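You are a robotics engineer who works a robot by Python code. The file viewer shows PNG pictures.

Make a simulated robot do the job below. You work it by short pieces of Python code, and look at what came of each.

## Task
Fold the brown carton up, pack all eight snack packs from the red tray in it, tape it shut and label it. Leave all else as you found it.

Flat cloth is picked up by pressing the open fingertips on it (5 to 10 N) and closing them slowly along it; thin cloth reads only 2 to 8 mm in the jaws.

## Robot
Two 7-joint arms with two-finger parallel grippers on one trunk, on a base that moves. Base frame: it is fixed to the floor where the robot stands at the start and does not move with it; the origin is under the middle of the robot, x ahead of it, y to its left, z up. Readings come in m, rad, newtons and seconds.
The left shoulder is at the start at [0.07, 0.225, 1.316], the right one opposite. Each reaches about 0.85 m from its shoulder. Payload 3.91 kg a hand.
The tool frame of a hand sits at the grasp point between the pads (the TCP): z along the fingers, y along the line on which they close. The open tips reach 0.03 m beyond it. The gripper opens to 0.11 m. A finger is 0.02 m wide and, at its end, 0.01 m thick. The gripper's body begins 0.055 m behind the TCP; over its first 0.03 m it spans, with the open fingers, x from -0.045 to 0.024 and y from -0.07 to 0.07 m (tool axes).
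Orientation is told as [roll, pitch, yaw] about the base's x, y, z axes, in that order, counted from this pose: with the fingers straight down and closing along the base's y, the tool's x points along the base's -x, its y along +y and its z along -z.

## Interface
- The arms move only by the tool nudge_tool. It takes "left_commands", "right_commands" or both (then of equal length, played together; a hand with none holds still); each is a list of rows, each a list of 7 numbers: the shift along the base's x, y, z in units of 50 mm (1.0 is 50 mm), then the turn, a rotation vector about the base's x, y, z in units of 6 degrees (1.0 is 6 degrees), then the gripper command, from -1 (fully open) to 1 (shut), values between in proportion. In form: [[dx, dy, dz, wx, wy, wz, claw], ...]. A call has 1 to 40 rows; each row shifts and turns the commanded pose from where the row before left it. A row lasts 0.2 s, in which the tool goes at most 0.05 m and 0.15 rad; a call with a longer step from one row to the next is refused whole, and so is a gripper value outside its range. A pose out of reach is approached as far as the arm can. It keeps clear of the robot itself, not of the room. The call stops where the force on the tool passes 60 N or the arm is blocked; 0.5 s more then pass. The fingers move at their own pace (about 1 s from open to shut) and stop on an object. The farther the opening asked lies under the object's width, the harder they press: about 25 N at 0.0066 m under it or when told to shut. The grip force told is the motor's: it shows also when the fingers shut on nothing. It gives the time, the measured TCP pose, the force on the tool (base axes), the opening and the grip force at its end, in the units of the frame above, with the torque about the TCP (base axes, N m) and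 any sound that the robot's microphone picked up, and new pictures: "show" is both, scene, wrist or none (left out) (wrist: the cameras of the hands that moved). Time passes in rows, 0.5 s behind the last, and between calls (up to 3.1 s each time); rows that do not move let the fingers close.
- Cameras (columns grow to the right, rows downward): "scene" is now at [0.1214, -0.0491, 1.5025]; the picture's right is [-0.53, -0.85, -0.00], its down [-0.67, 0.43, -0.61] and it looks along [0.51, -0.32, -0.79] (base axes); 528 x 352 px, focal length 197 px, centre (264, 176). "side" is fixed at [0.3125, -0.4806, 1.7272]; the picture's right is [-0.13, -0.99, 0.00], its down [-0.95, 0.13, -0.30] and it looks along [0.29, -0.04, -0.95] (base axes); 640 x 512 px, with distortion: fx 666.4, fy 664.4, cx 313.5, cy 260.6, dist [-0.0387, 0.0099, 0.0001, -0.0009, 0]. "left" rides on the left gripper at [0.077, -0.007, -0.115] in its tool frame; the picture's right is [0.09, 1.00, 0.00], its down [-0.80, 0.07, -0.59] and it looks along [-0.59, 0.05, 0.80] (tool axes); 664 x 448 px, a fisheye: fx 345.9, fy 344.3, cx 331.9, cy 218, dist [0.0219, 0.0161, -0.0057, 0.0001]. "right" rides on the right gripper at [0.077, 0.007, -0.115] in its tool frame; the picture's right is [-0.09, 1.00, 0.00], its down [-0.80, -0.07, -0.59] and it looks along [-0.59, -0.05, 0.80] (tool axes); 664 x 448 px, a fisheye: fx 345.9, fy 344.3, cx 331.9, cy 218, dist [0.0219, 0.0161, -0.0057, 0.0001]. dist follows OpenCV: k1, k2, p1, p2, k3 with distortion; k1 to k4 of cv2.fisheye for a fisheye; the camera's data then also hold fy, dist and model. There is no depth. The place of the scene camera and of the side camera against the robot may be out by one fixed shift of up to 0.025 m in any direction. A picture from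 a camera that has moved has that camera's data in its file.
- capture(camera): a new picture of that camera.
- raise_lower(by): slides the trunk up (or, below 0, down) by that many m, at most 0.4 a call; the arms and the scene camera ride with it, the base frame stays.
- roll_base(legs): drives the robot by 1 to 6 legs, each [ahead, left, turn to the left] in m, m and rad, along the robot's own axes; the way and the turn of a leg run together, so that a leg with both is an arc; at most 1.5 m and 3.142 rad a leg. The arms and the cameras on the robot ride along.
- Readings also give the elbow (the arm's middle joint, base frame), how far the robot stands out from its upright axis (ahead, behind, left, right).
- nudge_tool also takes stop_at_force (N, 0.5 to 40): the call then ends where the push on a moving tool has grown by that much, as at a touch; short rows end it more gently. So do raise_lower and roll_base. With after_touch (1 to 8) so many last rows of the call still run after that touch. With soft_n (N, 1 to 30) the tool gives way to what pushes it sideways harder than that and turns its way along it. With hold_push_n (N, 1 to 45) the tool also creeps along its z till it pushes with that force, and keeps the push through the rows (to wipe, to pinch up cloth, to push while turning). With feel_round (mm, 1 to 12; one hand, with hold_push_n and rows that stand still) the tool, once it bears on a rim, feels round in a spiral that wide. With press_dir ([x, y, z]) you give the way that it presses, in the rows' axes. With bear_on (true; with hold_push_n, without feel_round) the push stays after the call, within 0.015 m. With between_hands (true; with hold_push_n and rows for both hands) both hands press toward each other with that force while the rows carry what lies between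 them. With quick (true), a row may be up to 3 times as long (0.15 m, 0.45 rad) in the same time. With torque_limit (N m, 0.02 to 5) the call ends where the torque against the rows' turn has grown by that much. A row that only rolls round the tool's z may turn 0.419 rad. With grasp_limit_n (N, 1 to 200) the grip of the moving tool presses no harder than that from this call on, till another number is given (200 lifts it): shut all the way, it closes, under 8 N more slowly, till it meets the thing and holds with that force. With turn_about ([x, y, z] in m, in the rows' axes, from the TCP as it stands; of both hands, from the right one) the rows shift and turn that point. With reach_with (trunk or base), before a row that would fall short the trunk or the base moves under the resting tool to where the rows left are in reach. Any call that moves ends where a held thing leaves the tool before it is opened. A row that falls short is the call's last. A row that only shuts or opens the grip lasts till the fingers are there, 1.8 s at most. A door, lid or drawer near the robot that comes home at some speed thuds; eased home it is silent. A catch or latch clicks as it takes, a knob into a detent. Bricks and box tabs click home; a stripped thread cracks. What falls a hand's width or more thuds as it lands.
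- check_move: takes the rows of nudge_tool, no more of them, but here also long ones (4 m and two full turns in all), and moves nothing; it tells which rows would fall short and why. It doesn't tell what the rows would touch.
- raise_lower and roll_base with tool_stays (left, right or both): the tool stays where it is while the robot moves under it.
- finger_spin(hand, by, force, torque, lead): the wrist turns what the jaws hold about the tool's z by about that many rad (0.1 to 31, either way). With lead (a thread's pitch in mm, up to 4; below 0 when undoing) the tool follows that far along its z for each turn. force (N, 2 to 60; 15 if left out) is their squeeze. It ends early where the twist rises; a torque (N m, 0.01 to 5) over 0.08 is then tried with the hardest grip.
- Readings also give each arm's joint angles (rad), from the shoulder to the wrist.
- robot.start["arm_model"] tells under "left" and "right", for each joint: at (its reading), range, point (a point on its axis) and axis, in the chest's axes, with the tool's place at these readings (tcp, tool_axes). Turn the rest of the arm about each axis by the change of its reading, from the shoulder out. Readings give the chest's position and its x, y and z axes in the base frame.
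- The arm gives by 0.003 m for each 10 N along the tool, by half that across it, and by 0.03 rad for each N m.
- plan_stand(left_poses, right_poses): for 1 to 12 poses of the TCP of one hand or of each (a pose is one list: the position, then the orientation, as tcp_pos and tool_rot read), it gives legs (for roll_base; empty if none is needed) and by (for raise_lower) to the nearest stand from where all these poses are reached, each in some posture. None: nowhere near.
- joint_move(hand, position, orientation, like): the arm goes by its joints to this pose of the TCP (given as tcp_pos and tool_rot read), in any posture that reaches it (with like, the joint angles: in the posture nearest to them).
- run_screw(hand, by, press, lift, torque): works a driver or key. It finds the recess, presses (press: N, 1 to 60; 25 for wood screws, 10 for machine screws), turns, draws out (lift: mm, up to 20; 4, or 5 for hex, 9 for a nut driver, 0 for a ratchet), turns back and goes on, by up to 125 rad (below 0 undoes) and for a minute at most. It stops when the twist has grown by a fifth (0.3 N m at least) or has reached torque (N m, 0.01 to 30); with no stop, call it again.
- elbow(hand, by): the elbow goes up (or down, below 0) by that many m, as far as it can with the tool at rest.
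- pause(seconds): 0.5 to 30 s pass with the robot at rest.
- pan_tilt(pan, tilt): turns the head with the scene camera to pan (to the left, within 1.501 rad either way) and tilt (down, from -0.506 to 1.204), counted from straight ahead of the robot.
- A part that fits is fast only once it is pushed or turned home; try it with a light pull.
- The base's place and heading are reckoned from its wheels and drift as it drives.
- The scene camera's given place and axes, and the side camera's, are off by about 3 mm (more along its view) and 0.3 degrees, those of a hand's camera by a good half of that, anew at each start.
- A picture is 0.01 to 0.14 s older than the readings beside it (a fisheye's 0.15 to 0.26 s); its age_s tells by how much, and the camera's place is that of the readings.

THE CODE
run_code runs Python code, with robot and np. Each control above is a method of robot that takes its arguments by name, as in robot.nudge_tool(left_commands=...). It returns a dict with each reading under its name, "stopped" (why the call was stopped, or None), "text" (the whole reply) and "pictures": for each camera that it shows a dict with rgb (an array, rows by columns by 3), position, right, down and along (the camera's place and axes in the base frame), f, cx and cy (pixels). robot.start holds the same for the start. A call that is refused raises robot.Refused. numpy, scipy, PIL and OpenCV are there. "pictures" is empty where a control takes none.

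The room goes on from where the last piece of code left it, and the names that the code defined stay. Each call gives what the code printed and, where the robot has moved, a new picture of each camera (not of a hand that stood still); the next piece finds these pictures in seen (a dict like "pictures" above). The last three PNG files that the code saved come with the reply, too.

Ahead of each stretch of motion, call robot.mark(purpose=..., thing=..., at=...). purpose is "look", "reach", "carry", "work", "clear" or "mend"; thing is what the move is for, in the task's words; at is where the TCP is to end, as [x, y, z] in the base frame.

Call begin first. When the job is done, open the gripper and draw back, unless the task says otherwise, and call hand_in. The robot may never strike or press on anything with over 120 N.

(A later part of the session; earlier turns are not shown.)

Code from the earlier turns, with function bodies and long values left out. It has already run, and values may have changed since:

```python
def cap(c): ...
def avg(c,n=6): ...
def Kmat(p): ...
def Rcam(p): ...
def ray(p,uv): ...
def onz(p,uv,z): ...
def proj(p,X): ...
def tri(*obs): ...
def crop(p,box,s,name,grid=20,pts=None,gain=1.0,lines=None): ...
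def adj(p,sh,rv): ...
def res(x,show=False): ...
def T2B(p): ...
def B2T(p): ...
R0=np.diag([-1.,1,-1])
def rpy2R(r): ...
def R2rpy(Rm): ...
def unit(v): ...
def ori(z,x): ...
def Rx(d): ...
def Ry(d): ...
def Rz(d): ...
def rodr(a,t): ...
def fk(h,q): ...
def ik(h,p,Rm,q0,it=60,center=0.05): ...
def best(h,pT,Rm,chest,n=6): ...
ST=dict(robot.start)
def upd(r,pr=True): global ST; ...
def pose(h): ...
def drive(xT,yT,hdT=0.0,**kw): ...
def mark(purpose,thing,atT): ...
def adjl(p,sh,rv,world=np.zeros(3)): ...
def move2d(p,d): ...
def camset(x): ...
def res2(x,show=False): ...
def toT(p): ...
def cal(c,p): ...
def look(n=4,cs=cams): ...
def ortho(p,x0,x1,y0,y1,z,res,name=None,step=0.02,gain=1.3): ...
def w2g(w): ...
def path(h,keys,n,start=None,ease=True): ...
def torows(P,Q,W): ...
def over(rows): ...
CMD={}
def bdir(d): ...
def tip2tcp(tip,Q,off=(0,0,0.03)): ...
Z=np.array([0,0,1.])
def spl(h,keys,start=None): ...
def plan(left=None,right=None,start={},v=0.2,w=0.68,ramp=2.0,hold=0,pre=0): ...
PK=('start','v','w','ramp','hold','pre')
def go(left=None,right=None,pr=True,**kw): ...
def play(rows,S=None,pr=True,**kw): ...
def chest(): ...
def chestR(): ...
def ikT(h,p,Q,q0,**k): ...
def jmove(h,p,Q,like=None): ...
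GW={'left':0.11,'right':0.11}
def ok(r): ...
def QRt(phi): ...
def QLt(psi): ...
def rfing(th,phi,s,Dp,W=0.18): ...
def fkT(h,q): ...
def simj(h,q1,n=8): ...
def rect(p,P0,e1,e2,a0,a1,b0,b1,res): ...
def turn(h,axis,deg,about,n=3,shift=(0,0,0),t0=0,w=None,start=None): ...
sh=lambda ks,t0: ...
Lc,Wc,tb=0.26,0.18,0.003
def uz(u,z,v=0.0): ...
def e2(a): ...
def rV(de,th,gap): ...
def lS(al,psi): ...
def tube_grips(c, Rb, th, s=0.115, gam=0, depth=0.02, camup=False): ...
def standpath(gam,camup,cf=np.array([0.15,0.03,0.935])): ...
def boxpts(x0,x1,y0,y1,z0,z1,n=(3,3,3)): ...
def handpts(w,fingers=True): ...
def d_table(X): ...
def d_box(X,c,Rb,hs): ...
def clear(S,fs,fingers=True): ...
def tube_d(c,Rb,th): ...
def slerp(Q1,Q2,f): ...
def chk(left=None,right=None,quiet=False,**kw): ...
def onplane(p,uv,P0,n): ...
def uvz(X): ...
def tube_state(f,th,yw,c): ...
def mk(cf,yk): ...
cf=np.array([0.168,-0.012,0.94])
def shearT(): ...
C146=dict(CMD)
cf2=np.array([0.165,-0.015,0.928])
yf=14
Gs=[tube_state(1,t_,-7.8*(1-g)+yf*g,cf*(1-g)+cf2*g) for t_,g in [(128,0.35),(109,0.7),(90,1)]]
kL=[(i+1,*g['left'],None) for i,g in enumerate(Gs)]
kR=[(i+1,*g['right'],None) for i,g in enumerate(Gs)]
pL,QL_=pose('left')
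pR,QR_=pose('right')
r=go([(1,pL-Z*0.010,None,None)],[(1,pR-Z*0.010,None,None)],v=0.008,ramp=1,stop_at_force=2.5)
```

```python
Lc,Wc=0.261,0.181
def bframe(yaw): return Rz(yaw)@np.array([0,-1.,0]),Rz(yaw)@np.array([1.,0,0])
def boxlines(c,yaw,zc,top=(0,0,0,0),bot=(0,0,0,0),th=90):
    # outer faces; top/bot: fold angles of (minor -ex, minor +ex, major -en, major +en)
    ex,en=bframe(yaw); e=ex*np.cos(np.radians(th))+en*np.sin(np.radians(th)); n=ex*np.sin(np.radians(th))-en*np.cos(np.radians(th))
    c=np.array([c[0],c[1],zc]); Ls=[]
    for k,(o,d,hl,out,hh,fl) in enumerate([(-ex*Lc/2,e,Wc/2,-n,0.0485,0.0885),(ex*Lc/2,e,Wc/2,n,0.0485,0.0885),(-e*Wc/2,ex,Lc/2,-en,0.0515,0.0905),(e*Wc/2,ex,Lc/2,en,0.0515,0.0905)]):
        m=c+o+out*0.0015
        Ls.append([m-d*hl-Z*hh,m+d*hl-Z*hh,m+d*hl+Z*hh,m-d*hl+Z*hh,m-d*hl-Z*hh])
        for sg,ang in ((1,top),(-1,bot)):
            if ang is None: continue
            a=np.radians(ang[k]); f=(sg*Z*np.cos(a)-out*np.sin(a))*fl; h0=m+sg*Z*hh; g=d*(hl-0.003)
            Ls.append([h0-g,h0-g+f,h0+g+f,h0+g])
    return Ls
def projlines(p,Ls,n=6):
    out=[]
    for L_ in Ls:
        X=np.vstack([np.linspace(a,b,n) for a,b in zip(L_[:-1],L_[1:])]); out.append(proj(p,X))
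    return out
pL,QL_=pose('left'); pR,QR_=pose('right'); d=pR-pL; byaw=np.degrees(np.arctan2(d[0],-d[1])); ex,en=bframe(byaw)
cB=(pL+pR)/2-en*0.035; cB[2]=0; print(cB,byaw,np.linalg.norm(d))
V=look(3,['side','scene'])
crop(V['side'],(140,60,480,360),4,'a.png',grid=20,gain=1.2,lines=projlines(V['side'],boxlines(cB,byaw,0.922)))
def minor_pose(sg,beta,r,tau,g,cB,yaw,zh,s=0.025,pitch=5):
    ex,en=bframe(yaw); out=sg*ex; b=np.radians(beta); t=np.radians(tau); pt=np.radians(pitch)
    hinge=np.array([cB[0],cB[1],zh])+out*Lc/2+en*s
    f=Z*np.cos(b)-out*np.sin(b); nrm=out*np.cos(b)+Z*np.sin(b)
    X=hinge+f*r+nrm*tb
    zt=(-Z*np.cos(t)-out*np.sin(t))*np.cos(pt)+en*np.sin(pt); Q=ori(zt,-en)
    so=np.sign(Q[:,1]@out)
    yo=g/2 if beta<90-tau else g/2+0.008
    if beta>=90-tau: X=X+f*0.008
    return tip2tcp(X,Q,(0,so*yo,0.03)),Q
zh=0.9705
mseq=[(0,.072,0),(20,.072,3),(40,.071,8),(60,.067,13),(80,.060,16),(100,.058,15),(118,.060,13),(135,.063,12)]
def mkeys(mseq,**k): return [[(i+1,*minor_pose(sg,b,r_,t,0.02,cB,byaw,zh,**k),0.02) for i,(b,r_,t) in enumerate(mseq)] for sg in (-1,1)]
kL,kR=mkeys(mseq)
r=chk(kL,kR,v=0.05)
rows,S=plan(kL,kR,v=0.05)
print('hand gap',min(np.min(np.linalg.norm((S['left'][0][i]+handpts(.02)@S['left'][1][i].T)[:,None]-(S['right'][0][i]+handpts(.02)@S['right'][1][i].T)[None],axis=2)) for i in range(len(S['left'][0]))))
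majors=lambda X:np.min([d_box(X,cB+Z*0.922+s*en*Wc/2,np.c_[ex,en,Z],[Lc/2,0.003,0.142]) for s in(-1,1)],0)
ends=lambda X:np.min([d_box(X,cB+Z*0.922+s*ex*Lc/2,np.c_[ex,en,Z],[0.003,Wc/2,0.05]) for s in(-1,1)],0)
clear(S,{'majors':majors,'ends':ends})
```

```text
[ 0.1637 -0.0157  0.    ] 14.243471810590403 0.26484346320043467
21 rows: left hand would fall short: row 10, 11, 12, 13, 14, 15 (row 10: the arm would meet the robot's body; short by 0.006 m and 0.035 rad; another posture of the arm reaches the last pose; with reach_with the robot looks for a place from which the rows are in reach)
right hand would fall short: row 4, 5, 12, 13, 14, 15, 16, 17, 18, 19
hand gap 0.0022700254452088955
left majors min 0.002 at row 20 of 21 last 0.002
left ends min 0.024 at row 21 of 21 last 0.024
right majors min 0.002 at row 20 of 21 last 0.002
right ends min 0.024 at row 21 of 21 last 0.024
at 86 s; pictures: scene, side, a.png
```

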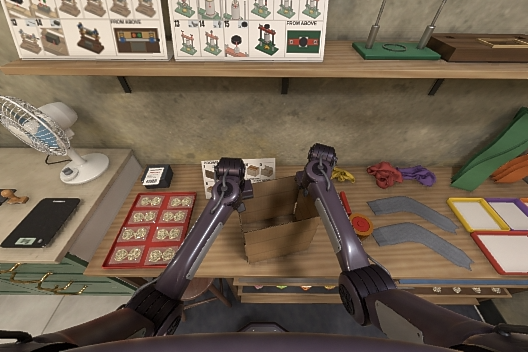

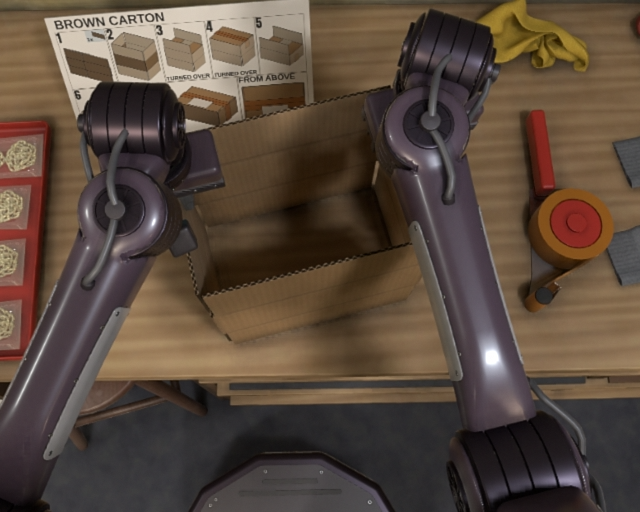

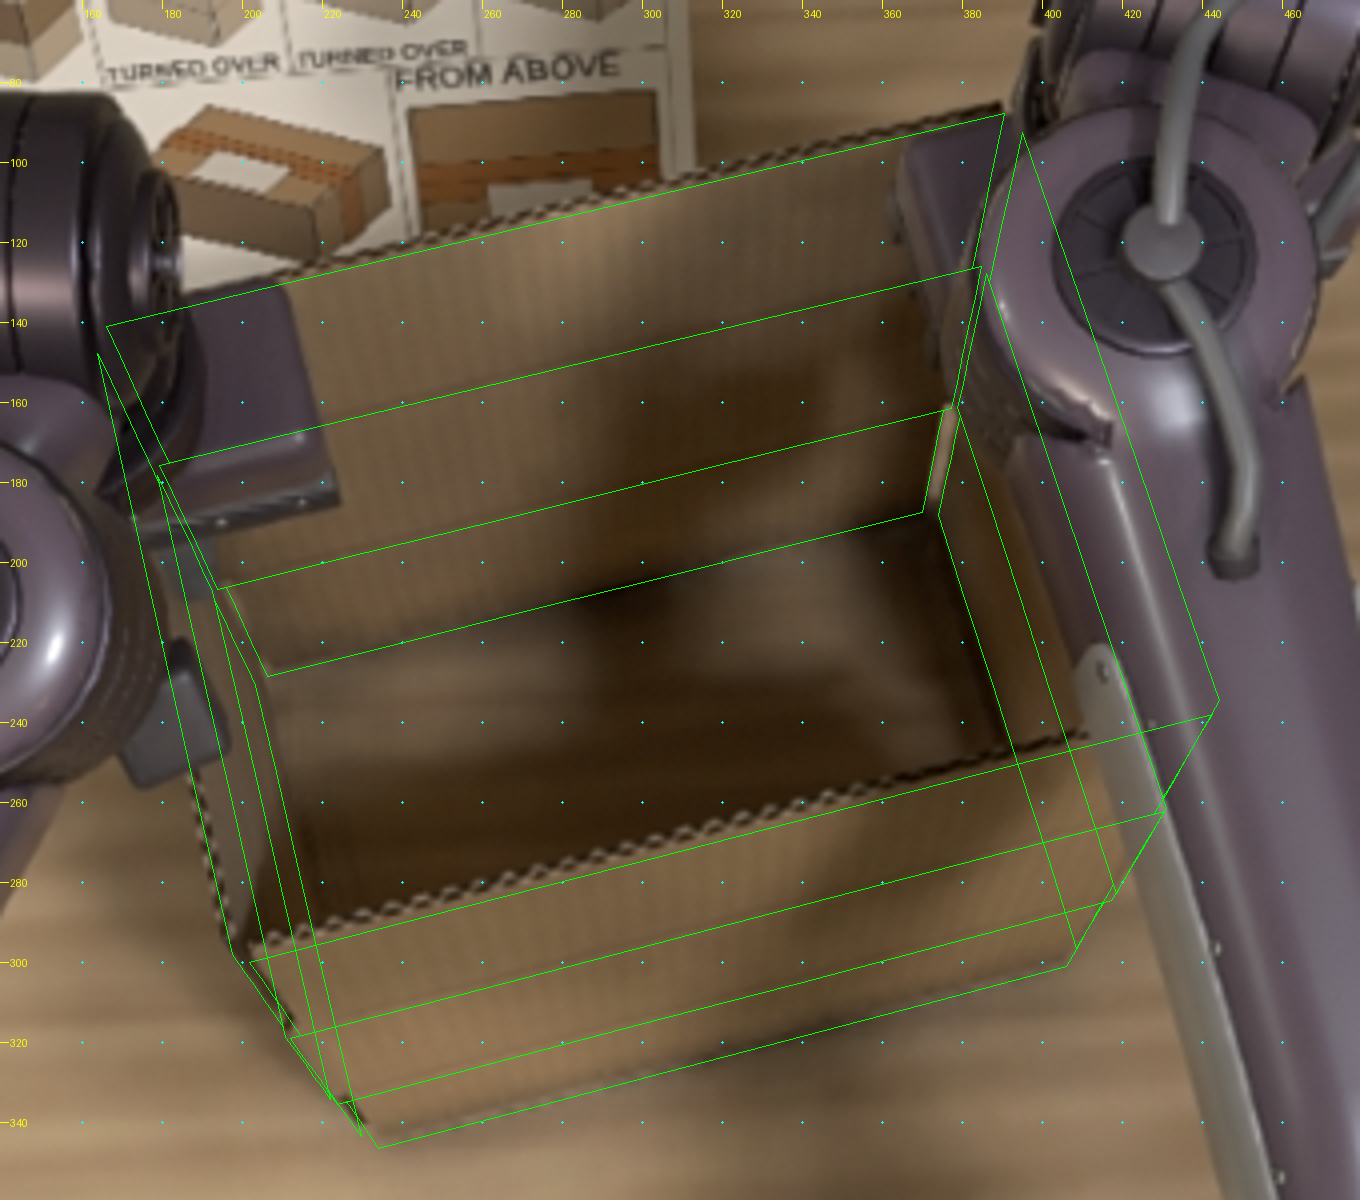

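```python
def emu(h,S,q0=None,center=0.0):
    q=np.array(ST[h+'_joint angles']) if q0 is None else np.array(q0); out=[]
    for p,Q in zip(S[0][1:],S[1][1:]):
        q,e,mg,pts=ikT(h,p,Q,q,it=10,center=center); out.append((q,e,mg,pts))
    return out
def mpose(sg,beta,r,tau,cB,yaw,zh,s=0.0):
    ex,en=bframe(yaw); out=sg*ex; b=np.radians(beta); t=np.radians(tau)
    hinge=np.array([cB[0],cB[1],zh])+out*Lc/2+en*s
    f=Z*np.cos(b)-out*np.sin(b); nrm=out*np.cos(b)+Z*np.sin(b)
    Q=ori(-Z*np.cos(t)-out*np.sin(t),out*np.cos(t)-Z*np.sin(t))
    sx=-1 if beta+tau<90 else 1       # which tip corner touches
    return tip2tcp(hinge+f*(r+0.01*(-sx))+nrm*tb,Q,(sx*0.009,0,0.03)),Q
for h,sg in (('left',-1),('right',1)):
    p0,Q0=pose(h); pe,Qe=mpose(sg,-8,0.062,48,cB,byaw,zh)
    for name,Qm,off in [('A',slerp(Q0,Qe,0.5),0.06),('B',Rz(-sg*-30)@Ry(-30)@Q0,0.08),('C',Rz(sg*45)@Ry(-40)@Q0,0.08),('D',Rz(sg*60)@Ry(-35)@Q0,0.12)]:
        k=[(0.6,p0+Z*0.062,slerp(Q0,Qm,0.12),0.02),(1.6,p0+Z*0.08+sg*ex*off-en*0.02,Qm,0.06),(2.6,pe,Qe,0.08)]
        rows,S=plan(**{h:k}); o=emu(h,S[h]); r=chk(**{h:k},quiet=True)
        print(h,name,o[-1][0].round(2),'err %.3f'%max(a[1] for a in o),'minJ2 %.2f'%min(a[0][1] for a in o),r['text'][:130])
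    q,e,mg,pts=ikT(h,pe,Qe,[1.1,1.0,-1.5,1.5,-0.7,0.4,0.7]); print('  want',q.round(2),e,mg)
```

```text
left A [ 0.22 -0.4   0.28  1.68  1.14 -2.01 -2.64] err 0.002 minJ2 -0.40 left hand would fall short: row 4, 5, 6, 7, 8, 9, 10, 11, 12, 13, 14, 15 (row 4: the arm would meet the robot's body; short by 0.0
left B [ 0.22 -0.4   0.28  1.68  1.14 -2.01 -2.64] err 0.002 minJ2 -0.40 left hand would fall short: row 7, 8, 9, 10, 11, 12, 13, 14 (row 7: the arm would meet the robot's body; short by 0.008 m and 0.14
left C [ 0.22 -0.4   0.28  1.68  1.14 -2.01 -2.64] err 0.008 minJ2 -0.40 left hand would fall short: row 7, 8, 9, 10, 11, 12, 13, 14, 15 (row 7: the arm would meet the robot's body; short by 0.014 m and 
left D [ 0.22 -0.4   0.28  1.68  1.14 -2.01 -2.64] err 0.063 minJ2 -0.40 left hand would fall short: row 4, 5, 6, 7, 8, 9, 10, 11, 12 (row 4: the arm would meet the robot's body; short by 0.017 m and 0.1
  want [ 0.77  1.01 -1.2   1.74 -0.71  0.17  0.74] 2.1902250009982542e-16 0.7544858646544117
right A [ 0.71 -0.21  0.75  1.04  0.16 -2.01 -2.33] err 0.028 minJ2 -0.29 right hand would fall short: row 2, 12, 13, 14, 15 (row 2: the arm would meet the robot's body; short by 0.008 m and 0.017 rad; an
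right B [ 0.71 -0.21  0.75  1.04  0.16 -2.01 -2.33] err 0.028 minJ2 -0.39 right hand would fall short: row 2, 6, 7 (row 2: the arm would meet the robot's body; short by 0.01 m and 0.017 rad; another postu
right C [ 0.71 -0.2   0.74  1.04  0.19 -2.01 -2.35] err 0.028 minJ2 -0.40 right hand would fall short: row 6, 7, 8 (row 6: the arm would meet the robot's body; short by 0.015 m and 0.14 rad; another postu
right D [ 0.71 -0.21  0.76  1.05  0.14 -2.01 -2.32] err 0.028 minJ2 -0.33 right hand would fall short: row 14, 15 (row 14: joint 6 at its end (1 is at the shoulder); short by 0.019 m and 0.105 rad; anothe
  want [ 1.36  0.61 -1.9   0.85 -1.02  0.99  0.13] 6.786077320845368e-16 0.4458215843648754
at 86 s; pictures: scene, side
```

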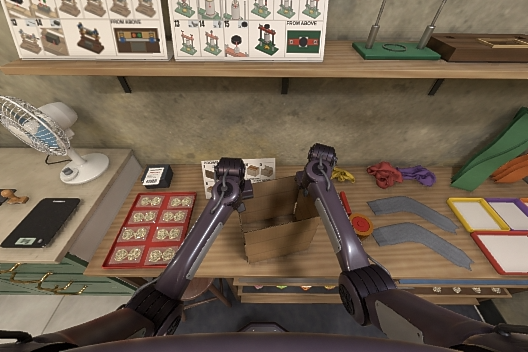

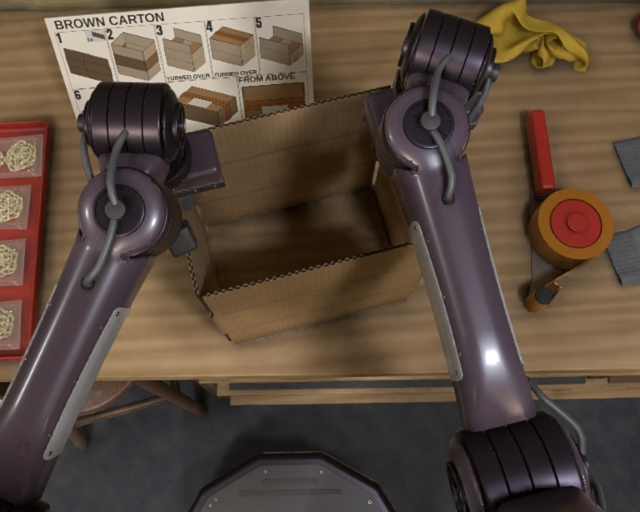

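```python
opts={}
for h,sg in (('left',-1),('right',1)):
    p0,Q0=pose(h); pe,Qe=mpose(sg,-8,0.062,48,cB,byaw,zh)
    for tilt,off,fw in [(50,0.06,0.0),(60,0.08,0.02),(70,0.08,0.03),(60,0.14,0.03),(75,0.13,0.05)]:
        Q1=Ry(-tilt)@R0; Q2=Rz(sg*45+7)@Ry(-tilt*0.5-28)@R0
        k=[(0.6,p0+Z*0.06+en*0.005,Rz(byaw)@Ry(-17)@R0,0.02),(1.6,p0+Z*0.085+sg*ex*off+en*fw,Q1,0.05),(2.5,pe+Z*0.04+sg*ex*0.045,Q2,0.07),(3.4,pe,Qe,0.08)]
        rows,S=plan(**{h:k}); o=emu(h,S[h]); r=chk(**{h:k},quiet=True); opts[h,tilt,off]=k
        print(h,tilt,off,len(o),o[-1][0].round(2),'err %.3f'%max(a[1] for a in o),'minJ2 %.2f'%min(a[0][1] for a in o),r['text'][:130])
```

```text
left 50 0.06 18 [ 0.24  0.55 -0.23  1.63 -1.34 -0.23  0.39] err 0.000 minJ2 0.04 every row is in reach
left 60 0.08 19 [ 0.45  0.87 -0.72  1.7  -0.98  0.04  0.59] err 0.000 minJ2 0.03 every row is in reach
left 70 0.08 21 [ 0.7   0.99 -1.1   1.74 -0.76  0.15  0.71] err 0.000 minJ2 0.03 every row is in reach
left 60 0.14 19 [ 0.29  0.67 -0.38  1.66 -1.22 -0.12  0.45] err 0.000 minJ2 0.03 every row is in reach
left 75 0.13 22 [ 0.55  0.93 -0.88  1.72 -0.88  0.09  0.64] err 0.000 minJ2 0.03 every row is in reach
right 50 0.06 21 [ 0.71 -0.21  0.76  1.05  0.15 -2.01 -2.32] err 0.028 minJ2 -0.40 every row is in reach
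right 60 0.08 23 [ 1.24  0.47 -1.56  0.52 -1.46  0.79 -0.28] err 0.000 minJ2 -0.39 every row is in reach
right 70 0.08 24 [ 1.25  0.48 -1.57  0.55 -1.44  0.8  -0.26] err 0.000 minJ2 -0.38 every row is in reach
right 60 0.14 23 [ 1.24  0.47 -1.55  0.51 -1.47  0.78 -0.29] err 0.000 minJ2 -0.37 every row is in reach
right 75 0.13 25 [ 1.24  0.47 -1.55  0.51 -1.46  0.79 -0.29] err 0.000 minJ2 -0.37 every row is in reach
at 86 s; pictures: scene, side
```

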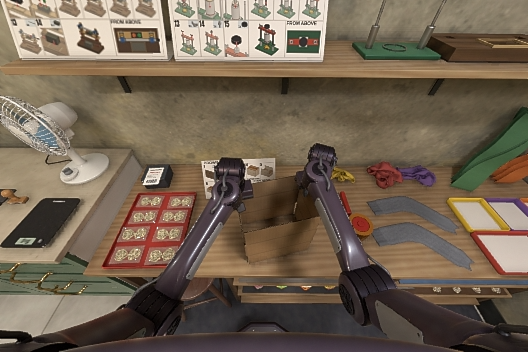

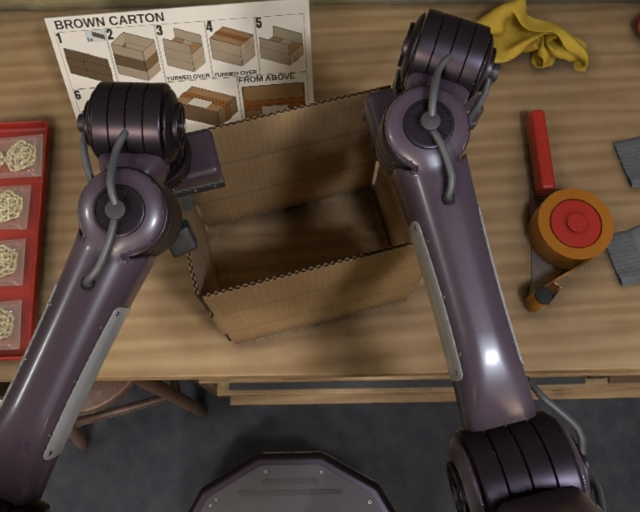

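```python
mseq=[(0,.066,48),(22,.066,46),(45,.066,42),(68,.066,37),(90,.066,32),(112,.066,28),(134,.067,25)]
def mkeys(mseq,t0=0): return [[(t0+i+1,*mpose(sg,b,r_,t,cB,byaw,zh),None) for i,(b,r_,t) in enumerate(mseq)] for sg in (-1,1)]
kLa,kRa=opts['left',70,0.08],opts['right',70,0.08]
kL,kR=mkeys(mseq,3.4)
r=chk(kLa+kL,kRa+kR)
rows,S=plan(kLa+kL,kRa+kR)
def handgap(S): return min(np.min(np.linalg.norm((S['left'][0][i]+handpts(S['left'][2][i])@S['left'][1][i].T)[:,None]-(S['right'][0][i]+handpts(S['right'][2][i])@S['right'][1][i].T)[None],axis=2)) for i in range(len(S['left'][0])))
print('gap',handgap(S)); clear(S,{'majors':majors,'ends':ends})
rows,S=plan(kLa,kRa); minors=lambda X:np.min([d_box(X,cB+Z*0.922+s*ex*Lc/2,np.c_[ex,en,Z],[0.002,Wc/2,0.137]) for s in(-1,1)],0)
for h in S: print(np.round([minors(p+handpts(w)@q.T).min() for p,q,w in zip(*S[h])],3))
```

```text
29 rows: every row is in reach
gap 0.12193736073229694
left majors min 0.017 at row 28 of 29 last 0.017
left ends min 0.021 at row 29 of 29 last 0.021
right majors min 0.017 at row 29 of 29 last 0.017
right ends min 0.021 at row 29 of 29 last 0.021
[-0.    -0.001  0.005  0.015  0.02   0.025  0.031  0.039  0.049  0.058  0.059  0.055  0.052  0.049  0.047  0.045  0.043  0.04   0.035  0.029  0.024  0.019
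  0.016  0.012  0.01 ]
[-0.    -0.001  0.005  0.013  0.018  0.022  0.028  0.038  0.028  0.021  0.03   0.05   0.057  0.052  0.047  0.043  0.039  0.037  0.034  0.028  0.022  0.018
  0.015  0.012  0.01 ]
at 86 s; pictures: scene, side
```

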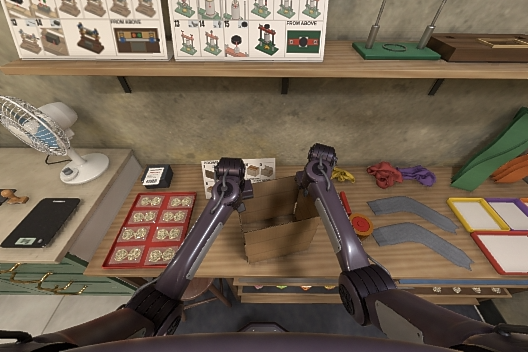

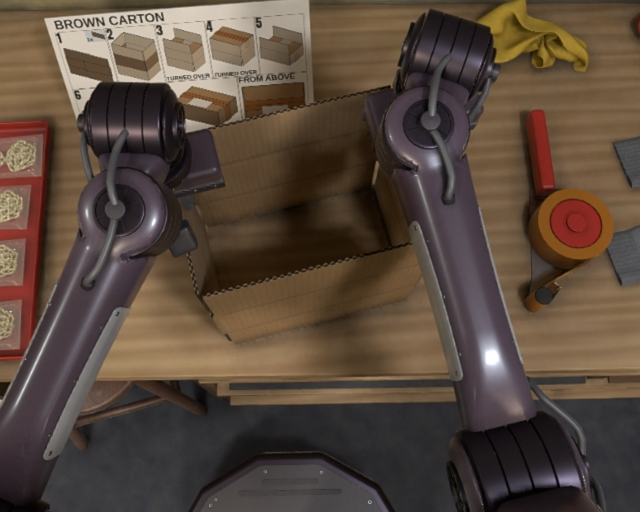

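```python
def go(left=None,right=None,pr=True,w0=None,w1=None,**kw):
    # w0 / w1: {hand: width} for a grip-only row before / after the path
    if w0: GW.update(w0)
    rows,S=plan(left,right,**{k:kw.pop(k) for k in PK if k in kw})
    for h in rows:
        if w0: rows[h]=[[0,0,0,0,0,0,w2g(GW[h])]]+rows[h]
        if w1: rows[h]=rows[h]+[[0,0,0,0,0,0,rows[h][-1][6]]]+[[0,0,0,0,0,0,w2g(w1[h]) if h in w1 else rows[h][-1][6]]]*2
    return play(rows,S,pr,**kw)
for k in (kLa,kRa): k[0]=k[0][:3]+(0.024,)
mark('reach','brown carton',kRa[-1][1])
r=go(kLa,kRa,w0={'left':0.024,'right':0.024})
V=look(3,['side','scene'])
crop(V['side'],(140,60,480,360),4,'a.png',grid=20,gain=1.2,lines=projlines(V['side'],boxlines(cB,byaw,0.922)))
```

```text
t=93.2 stopped=None
 l p=[0.1231 0.1514 1.056 ] z=[ 0.18 -0.72 -0.67] x=[-0.16  0.65 -0.74] F=[0.6 0.5 0.6] M=[-0.02 -0.02 -0.02] w=0.0797 g=0.0 q=[ 0.65  0.96 -1.02  1.71 -0.81  0.14  0.68]
 r p=[ 0.2054 -0.1819  1.055 ] z=[-0.18  0.72 -0.67] x=[ 0.17 -0.65 -0.74] F=[ 0.5 -0.1  0.2] M=[0.01 0.01 0.03] w=0.0789 g=0.0 q=[ 1.24  0.44 -1.58  0.47 -1.46  0.8  -0.3 ]
 | left joints allow a turn about the tool's z of: [3.84, -2.618] right joints allow a turn about the tool's z of: [3.316, -4.014] stops so far: 3, the hardest at 62 N
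   left off by [1.7 0.6 1.2] mm 0.2 deg
   right off by [-0.6  0.4  0.2] mm 0.4 deg
at 93 s; pictures: scene, right, left, side, a.png
```

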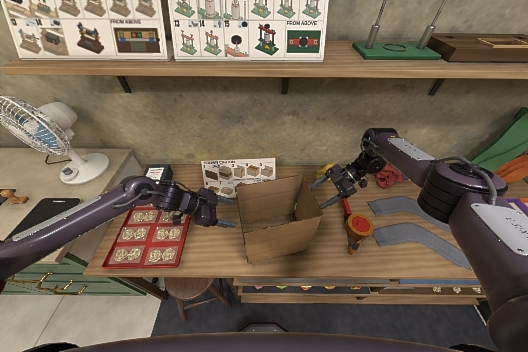

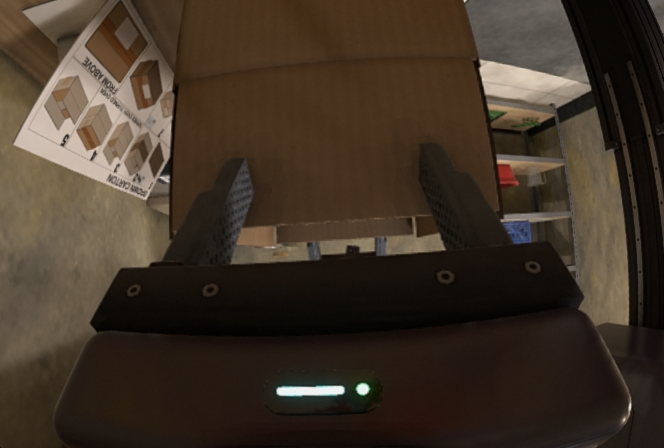

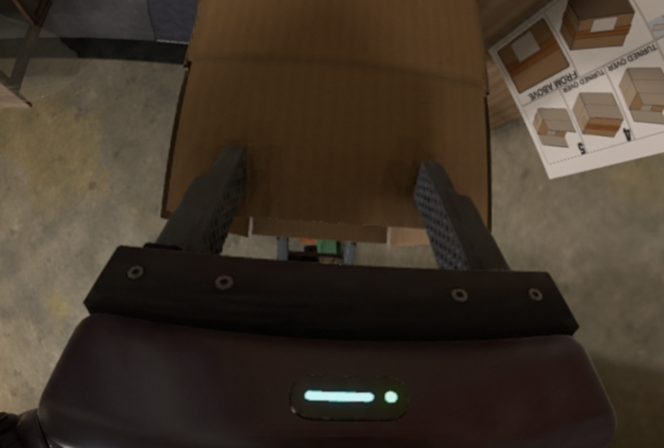

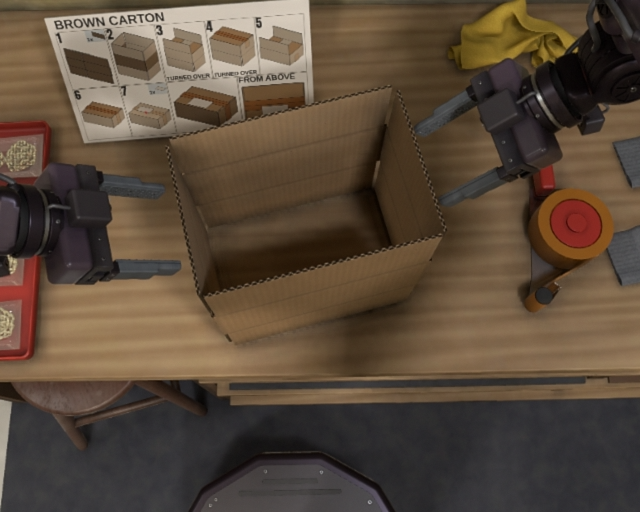

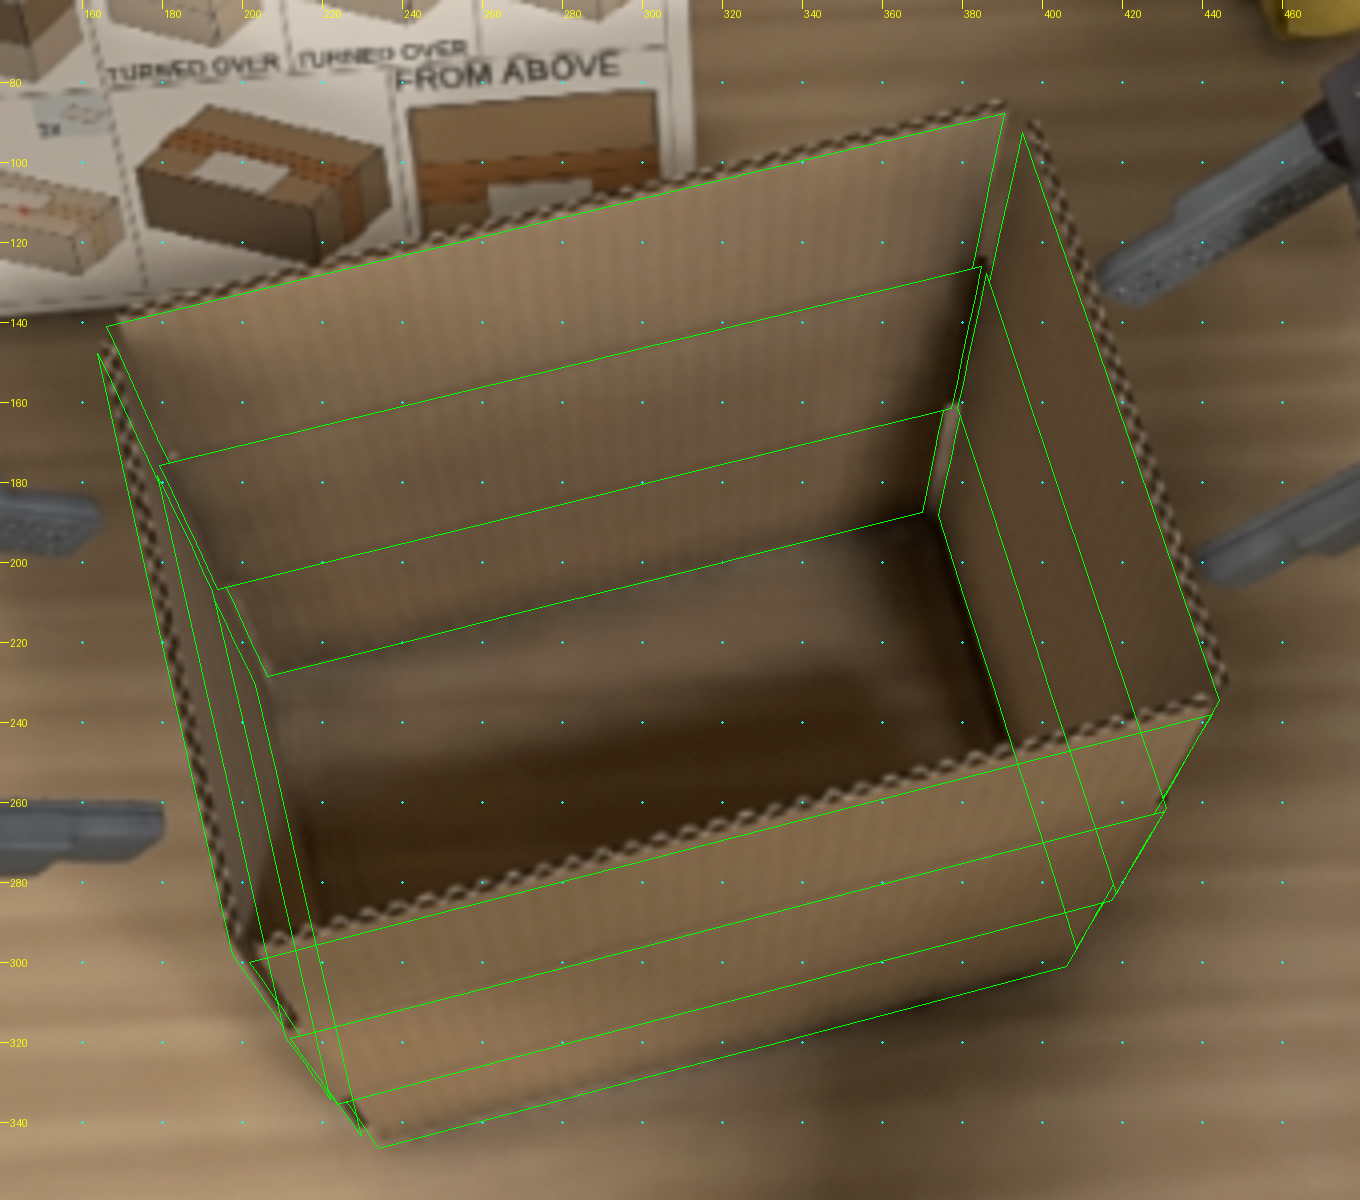

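```python
kL,kR=mkeys(mseq)
mark('work','brown carton',kR[-1][1])
r=go(kL[:4],kR[:4],v=0.04,w=0.4,hold=2)
```

```text
t=96.4 stopped=None
 l p=[0.1423 0.0704 1.0248] z=[ 0.15 -0.59 -0.8 ] x=[-0.2   0.77 -0.61] F=[-0.5  1.8  3.9] M=[ 0.03 -0.03  0.02] w=0.0796 g=0.1 q=[ 0.79  0.66 -1.13  1.55 -0.93 -0.15  0.76]
 r p=[ 0.188  -0.1024  1.0272] z=[-0.15  0.58 -0.8 ] x=[ 0.19 -0.77 -0.6 ] F=[ 0.2 -1.3  3.2] M=[ 0.   -0.01  0.03] w=0.0788 g=0.0 q=[ 1.18  0.56 -1.51  1.03 -1.15  0.44  0.2 ]
 | left joints allow a turn about the tool's z of: [4.363, -2.618] right joints allow a turn about the tool's z of: [2.967, -4.014] stops so far: 3, the hardest at 62 N
   left off by [ 0.9 -1.6  1.2] mm 0.3 deg
   right off by [1.9 1.1 3.6] mm 0.2 deg
at 96 s; pictures: scene, right, left, side
```

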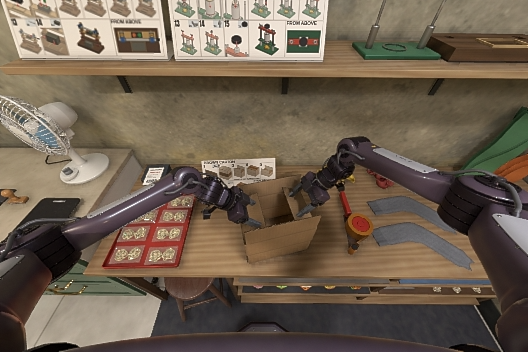

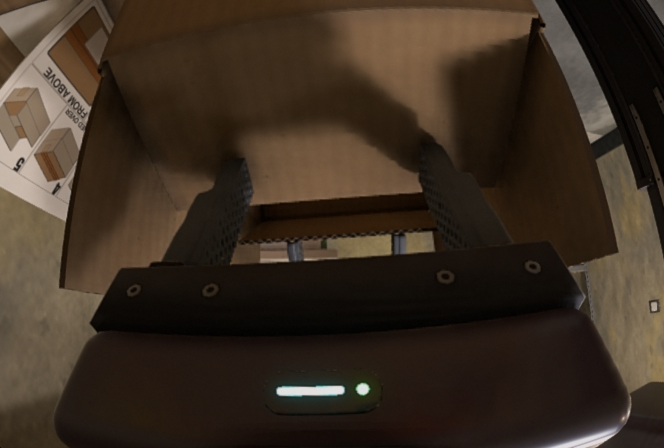

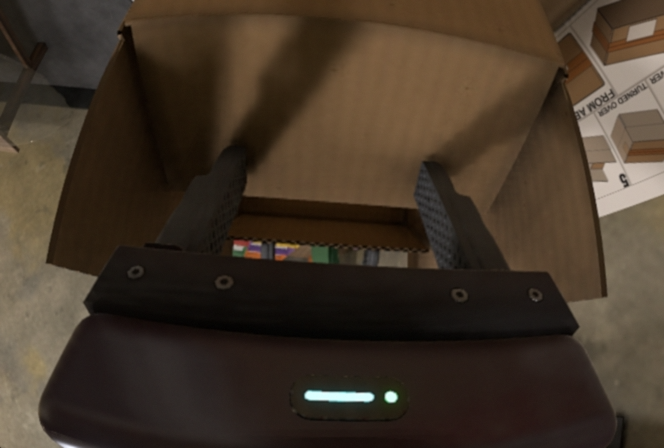

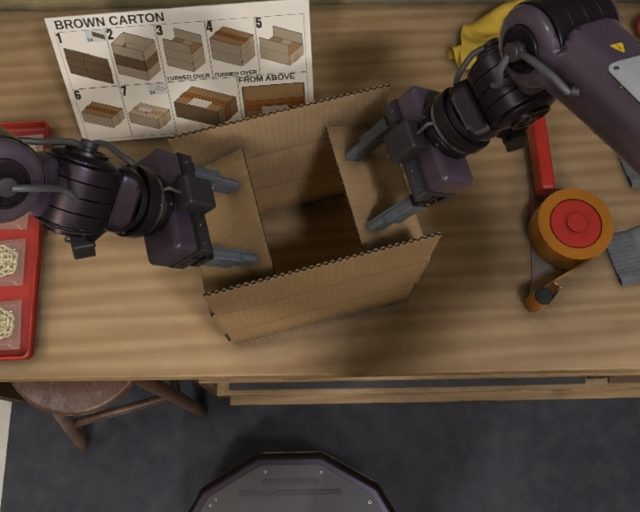

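```python
r=go(sh(kL[4:],4),sh(kR[4:],4),v=0.025,w=0.4,ramp=1,hold=4,stop_at_force=5)
```

```text
t=100.2 stopped=None
 l p=[0.1412 0.0728 0.9653] z=[ 0.1  -0.41 -0.91] x=[-0.22  0.88 -0.42] F=[-0.  -2.3  2.6] M=[-0.08 -0.03  0.02] w=0.0802 g=0.0 q=[ 0.83  0.52 -1.24  1.37 -0.99 -0.3   0.75]
 r p=[ 0.185  -0.1044  0.9619] z=[-0.11  0.41 -0.91] x=[ 0.22 -0.88 -0.43] F=[0.  1.7 2.3] M=[ 0.08  0.03 -0.01] w=0.0789 g=0.1 q=[ 1.14  0.47 -1.6   0.95 -1.07  0.25  0.21]
 | left joints allow a turn about the tool's z of: [4.538, -3.142] right joints allow a turn about the tool's z of: [3.142, -3.84] stops so far: 3, the hardest at 62 N
   left off by [ 0.  -0.6  1.2] mm 0.2 deg
   right off by [-1.4  0.4 -2.2] mm 0.2 deg
at 100 s; pictures: scene, right, left, side
```

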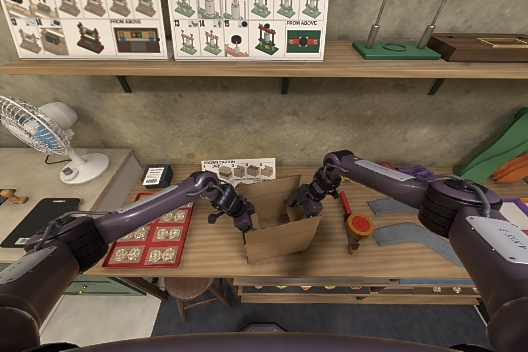

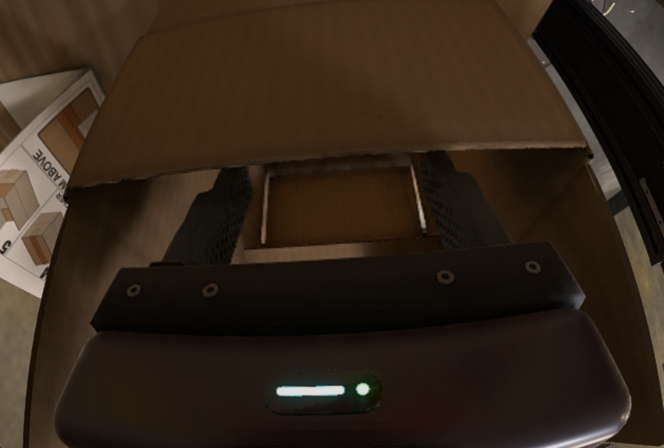

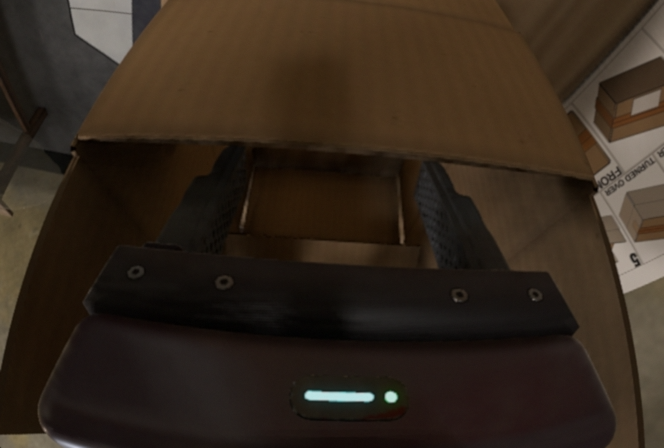

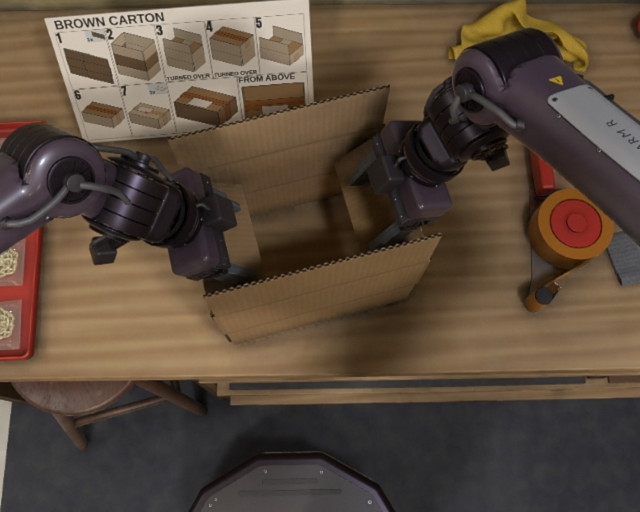

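```python
cB=cB+np.array([0.002,-0.001,0])
def jpose(sg,beta,r,tau,cB,yaw,zh,s=0.0):
    # the same for a long flap: sg=+1 is the +en side
    ex,en=bframe(yaw); out=sg*en; b=np.radians(beta); t=np.radians(tau)
    hinge=np.array([cB[0],cB[1],zh])+out*Wc/2+ex*s
    f=Z*np.cos(b)-out*np.sin(b); nrm=out*np.cos(b)+Z*np.sin(b)
    Q=ori(-Z*np.cos(t)-out*np.sin(t),out*np.cos(t)-Z*np.sin(t)); sx=-1 if beta+tau<90 else 1
    return tip2tcp(hinge+f*(r+0.01*(-sx))+nrm*tb,Q,(sx*0.009,0,0.03)),Q
cN=np.array([0.162,0.02,0]); yawN=87
_,Qp=mpose(-1,0,0.06,33,cB,byaw,zh)
pp=cB+en*(Wc/2+0.0015)-ex*0.045+Z*1.046
kL=[(1,*mpose(-1,100,.066,29,cB,byaw,zh),None),(2,*mpose(-1,55,.066,33,cB,byaw,zh),0.06),(3,pp-Qp[:,2]*0.075+Z*0.018-en*0.07,Qp,0.04),(4,pp-Qp[:,2]*0.07+Z*0.008,Qp,0.036)]
pw,Qw=jpose(-1,-8,0.066,48,cN,yawN,0.9735); pw=pw+np.array([0,-0.075,0.03])
kR=[(1,*mpose(1,100,.066,29,cB,byaw,zh),None),(2,*mpose(1,55,.066,36,cB,byaw,zh),None),(3,mpose(1,0,.066,44,cB,byaw,zh)[0]+Z*0.035,slerp(mpose(1,0,.066,44,cB,byaw,zh)[1],Qw,0.5),0.09),(4,pw,Qw,0.10)]
rows,S=plan(kL,kR); print([np.round([majors(p+handpts(w)@q.T).min() for p,q,w in zip(*S[h])],3) for h in S])
r=chk(kL,kR,v=0.1)
mark('reach','brown carton',pp)
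if ok(r): r=go(kL,kR,v=0.1)
V=look(3,['side','scene','left'])
crop(V['side'],(140,60,480,360),4,'a.png',grid=20,gain=1.2,lines=projlines(V['side'],boxlines(cB,byaw,0.922,top=(85,85,0,0),bot=None)))
```

```text
[array([0.016, 0.017, 0.017, 0.027, 0.044, 0.046, 0.036, 0.025, 0.023]), array([0.015, 0.017, 0.017, 0.028, 0.028, 0.032, 0.027, 0.005, 0.003])]
14 rows: every row is in reach
t=104.8 stopped=None
 l p=[0.2359 0.087  1.1096] z=[ 0.13 -0.53 -0.84] x=[-0.21  0.81 -0.54] F=[-0.8  0.1  0.4] M=[-0.02 -0.01  0.01] w=0.0358 g=0.1 q=[ 1.09  0.5  -1.1   1.25 -1.2  -0.08  0.78]
 r p=[ 0.1547 -0.1859  1.0899] z=[ 0.03  0.74 -0.67] x=[-0.03 -0.67 -0.74] F=[ 0.1 -0.4  0.3] M=[ 0.   -0.01  0.  ] w=0.1001 g=0.2 q=[ 0.96  1.02 -1.19  1.44 -1.04  0.49  0.43]
 | left joints allow a turn about the tool's z of: [4.538, -2.443] right joints allow a turn about the tool's z of: [2.793, -4.014] stops so far: 3, the hardest at 62 N
   left off by [ 1.4  0.5 -3.1] mm 0.1 deg
   right off by [-0.3  1.2 -1.8] mm 0.4 deg
at 105 s; pictures: scene, right, left, side, a.png
```

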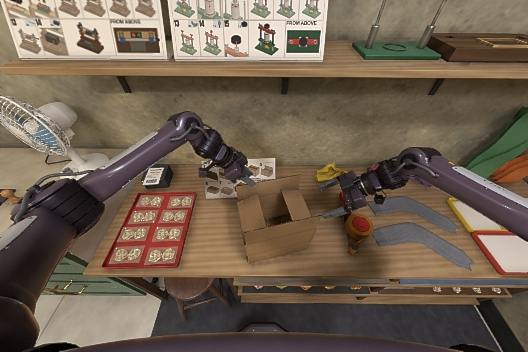

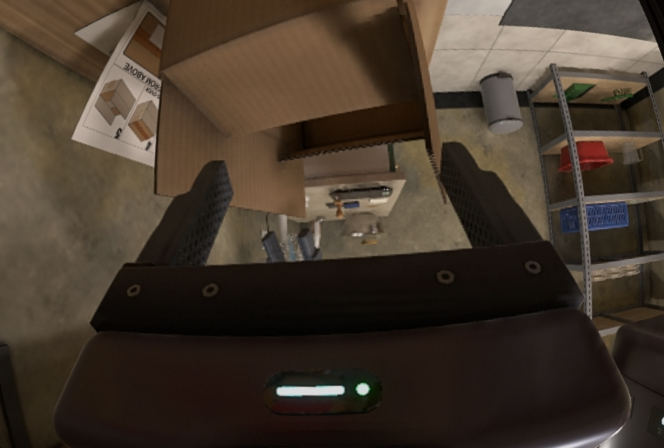

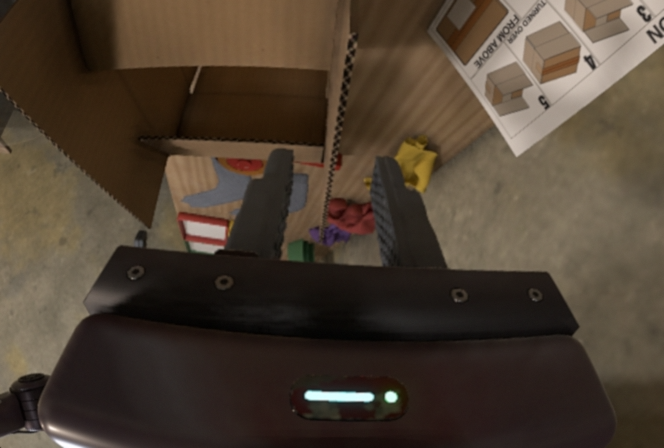

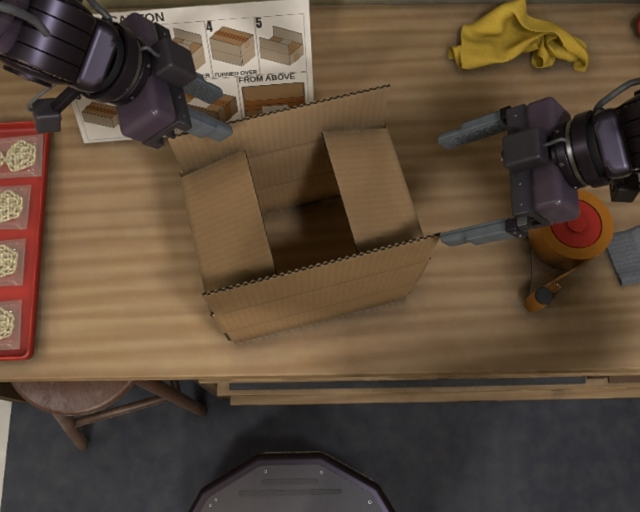

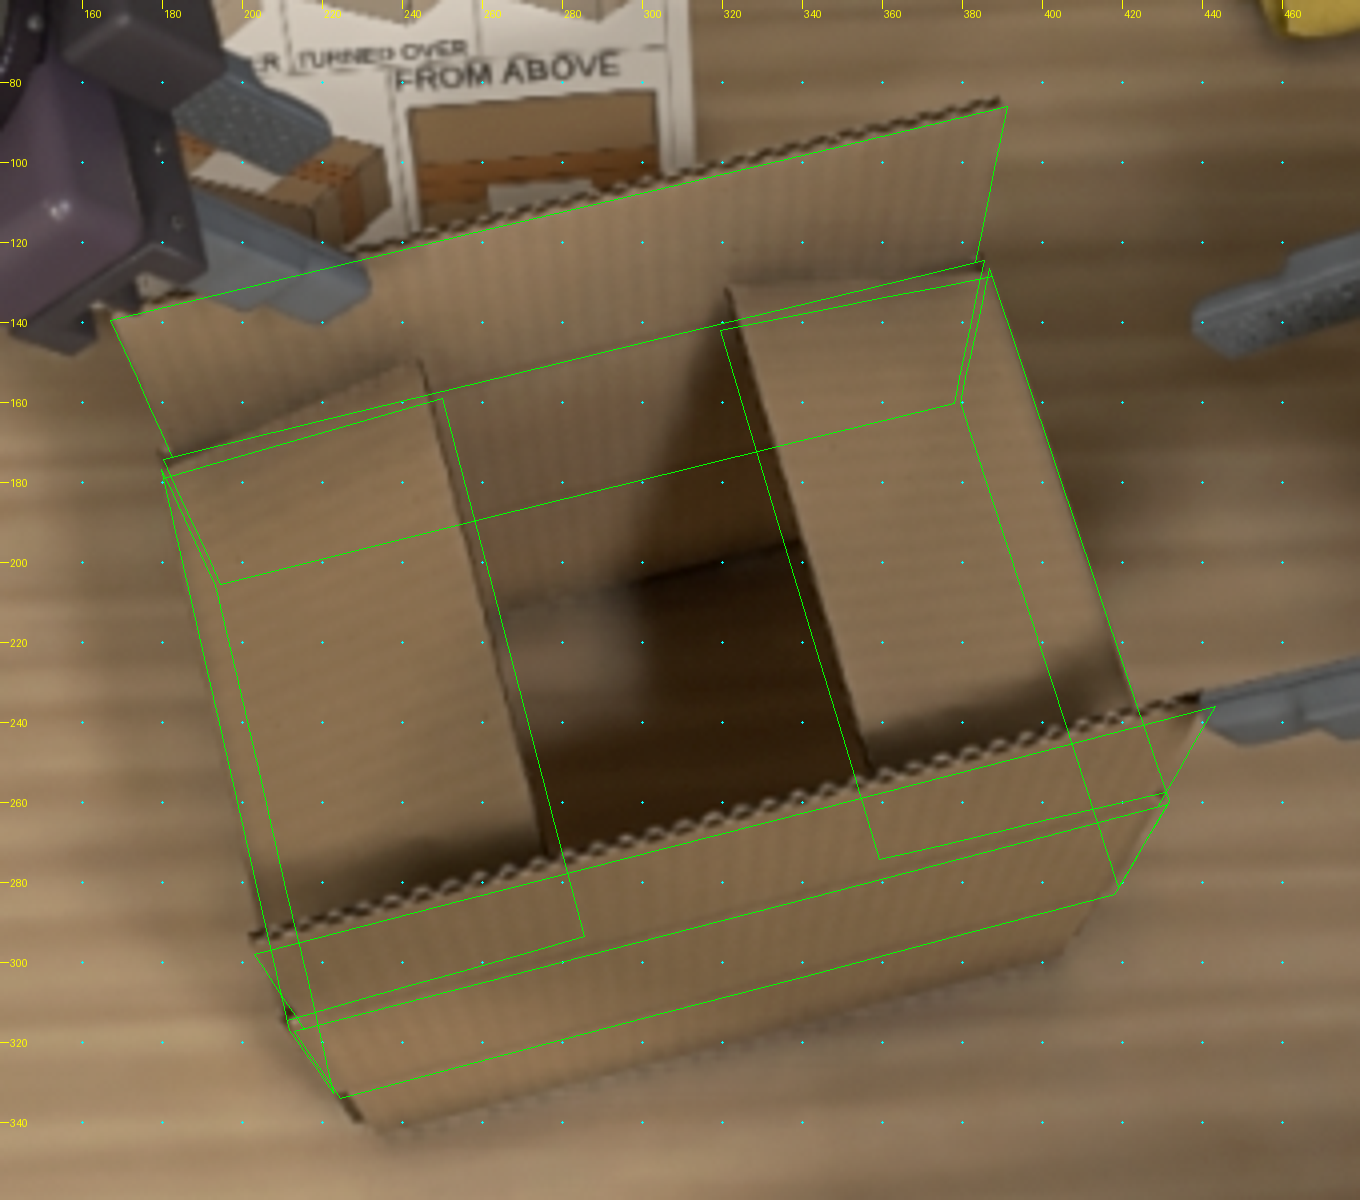

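```python
E=onz(V['left'],[(354,36),(341,130),(327,225)],1.064); print('flap offset',(E-pp)@en)
pp=pp+en*np.mean((E-pp)@en)
pw=np.array([0.155,-0.245,1.075])
mark('reach','brown carton',pp)
r=go([(1,pp-Qp[:,2]*0.035,Qp,0.03),(2,pp,Qp,0.018)],[(1.2,pw,Qw,0.10),(2,None,None,None)],v=0.08,w1={'left':0.0})
cB=cB+en*np.mean((E-pp)@en)
p0,Q0=pose('left'); cB=p0-en*(Wc/2+0.0015)+ex*0.045; cB[2]=0; print(cB)
kL=turn('left',Z,yawN-byaw,cB,n=6,shift=cN-cB)
r=chk(kL,None,v=0.07,w=0.45)
```

```text
flap offset [0.0036 0.005  0.0073]
t=107.5 stopped=None
 l p=[0.2469 0.0525 1.0459] z=[ 0.13 -0.52 -0.84] x=[-0.21  0.82 -0.54] F=[-0.2  0.5  1. ] M=[-0.03  0.05 -0.06] w=0.0031 g=24.6 q=[ 1.05  0.36 -1.19  1.03 -1.06 -0.07  0.67]
 r p=[ 0.1564 -0.2448  1.0736] z=[ 0.05  0.74 -0.67] x=[-0.04 -0.67 -0.74] F=[-0.7 -0.1  0.2] M=[ 0.01 -0.02  0.02] w=0.1001 g=0.1 q=[ 1.    1.04 -1.27  1.29 -1.07  0.6   0.28]
 | left joints allow a turn about the tool's z of: [4.538, -3.316] right joints allow a turn about the tool's z of: [2.793, -3.84] stops so far: 3, the hardest at 62 N
   left off by [-2.   1.7 -0.1] mm 0.4 deg
   right off by [ 1.4  0.2 -1.4] mm 0.4 deg
[ 0.1688 -0.0137  0.    ]
16 rows: every row is in reach
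at 108 s; pictures: scene, right, left, side
```

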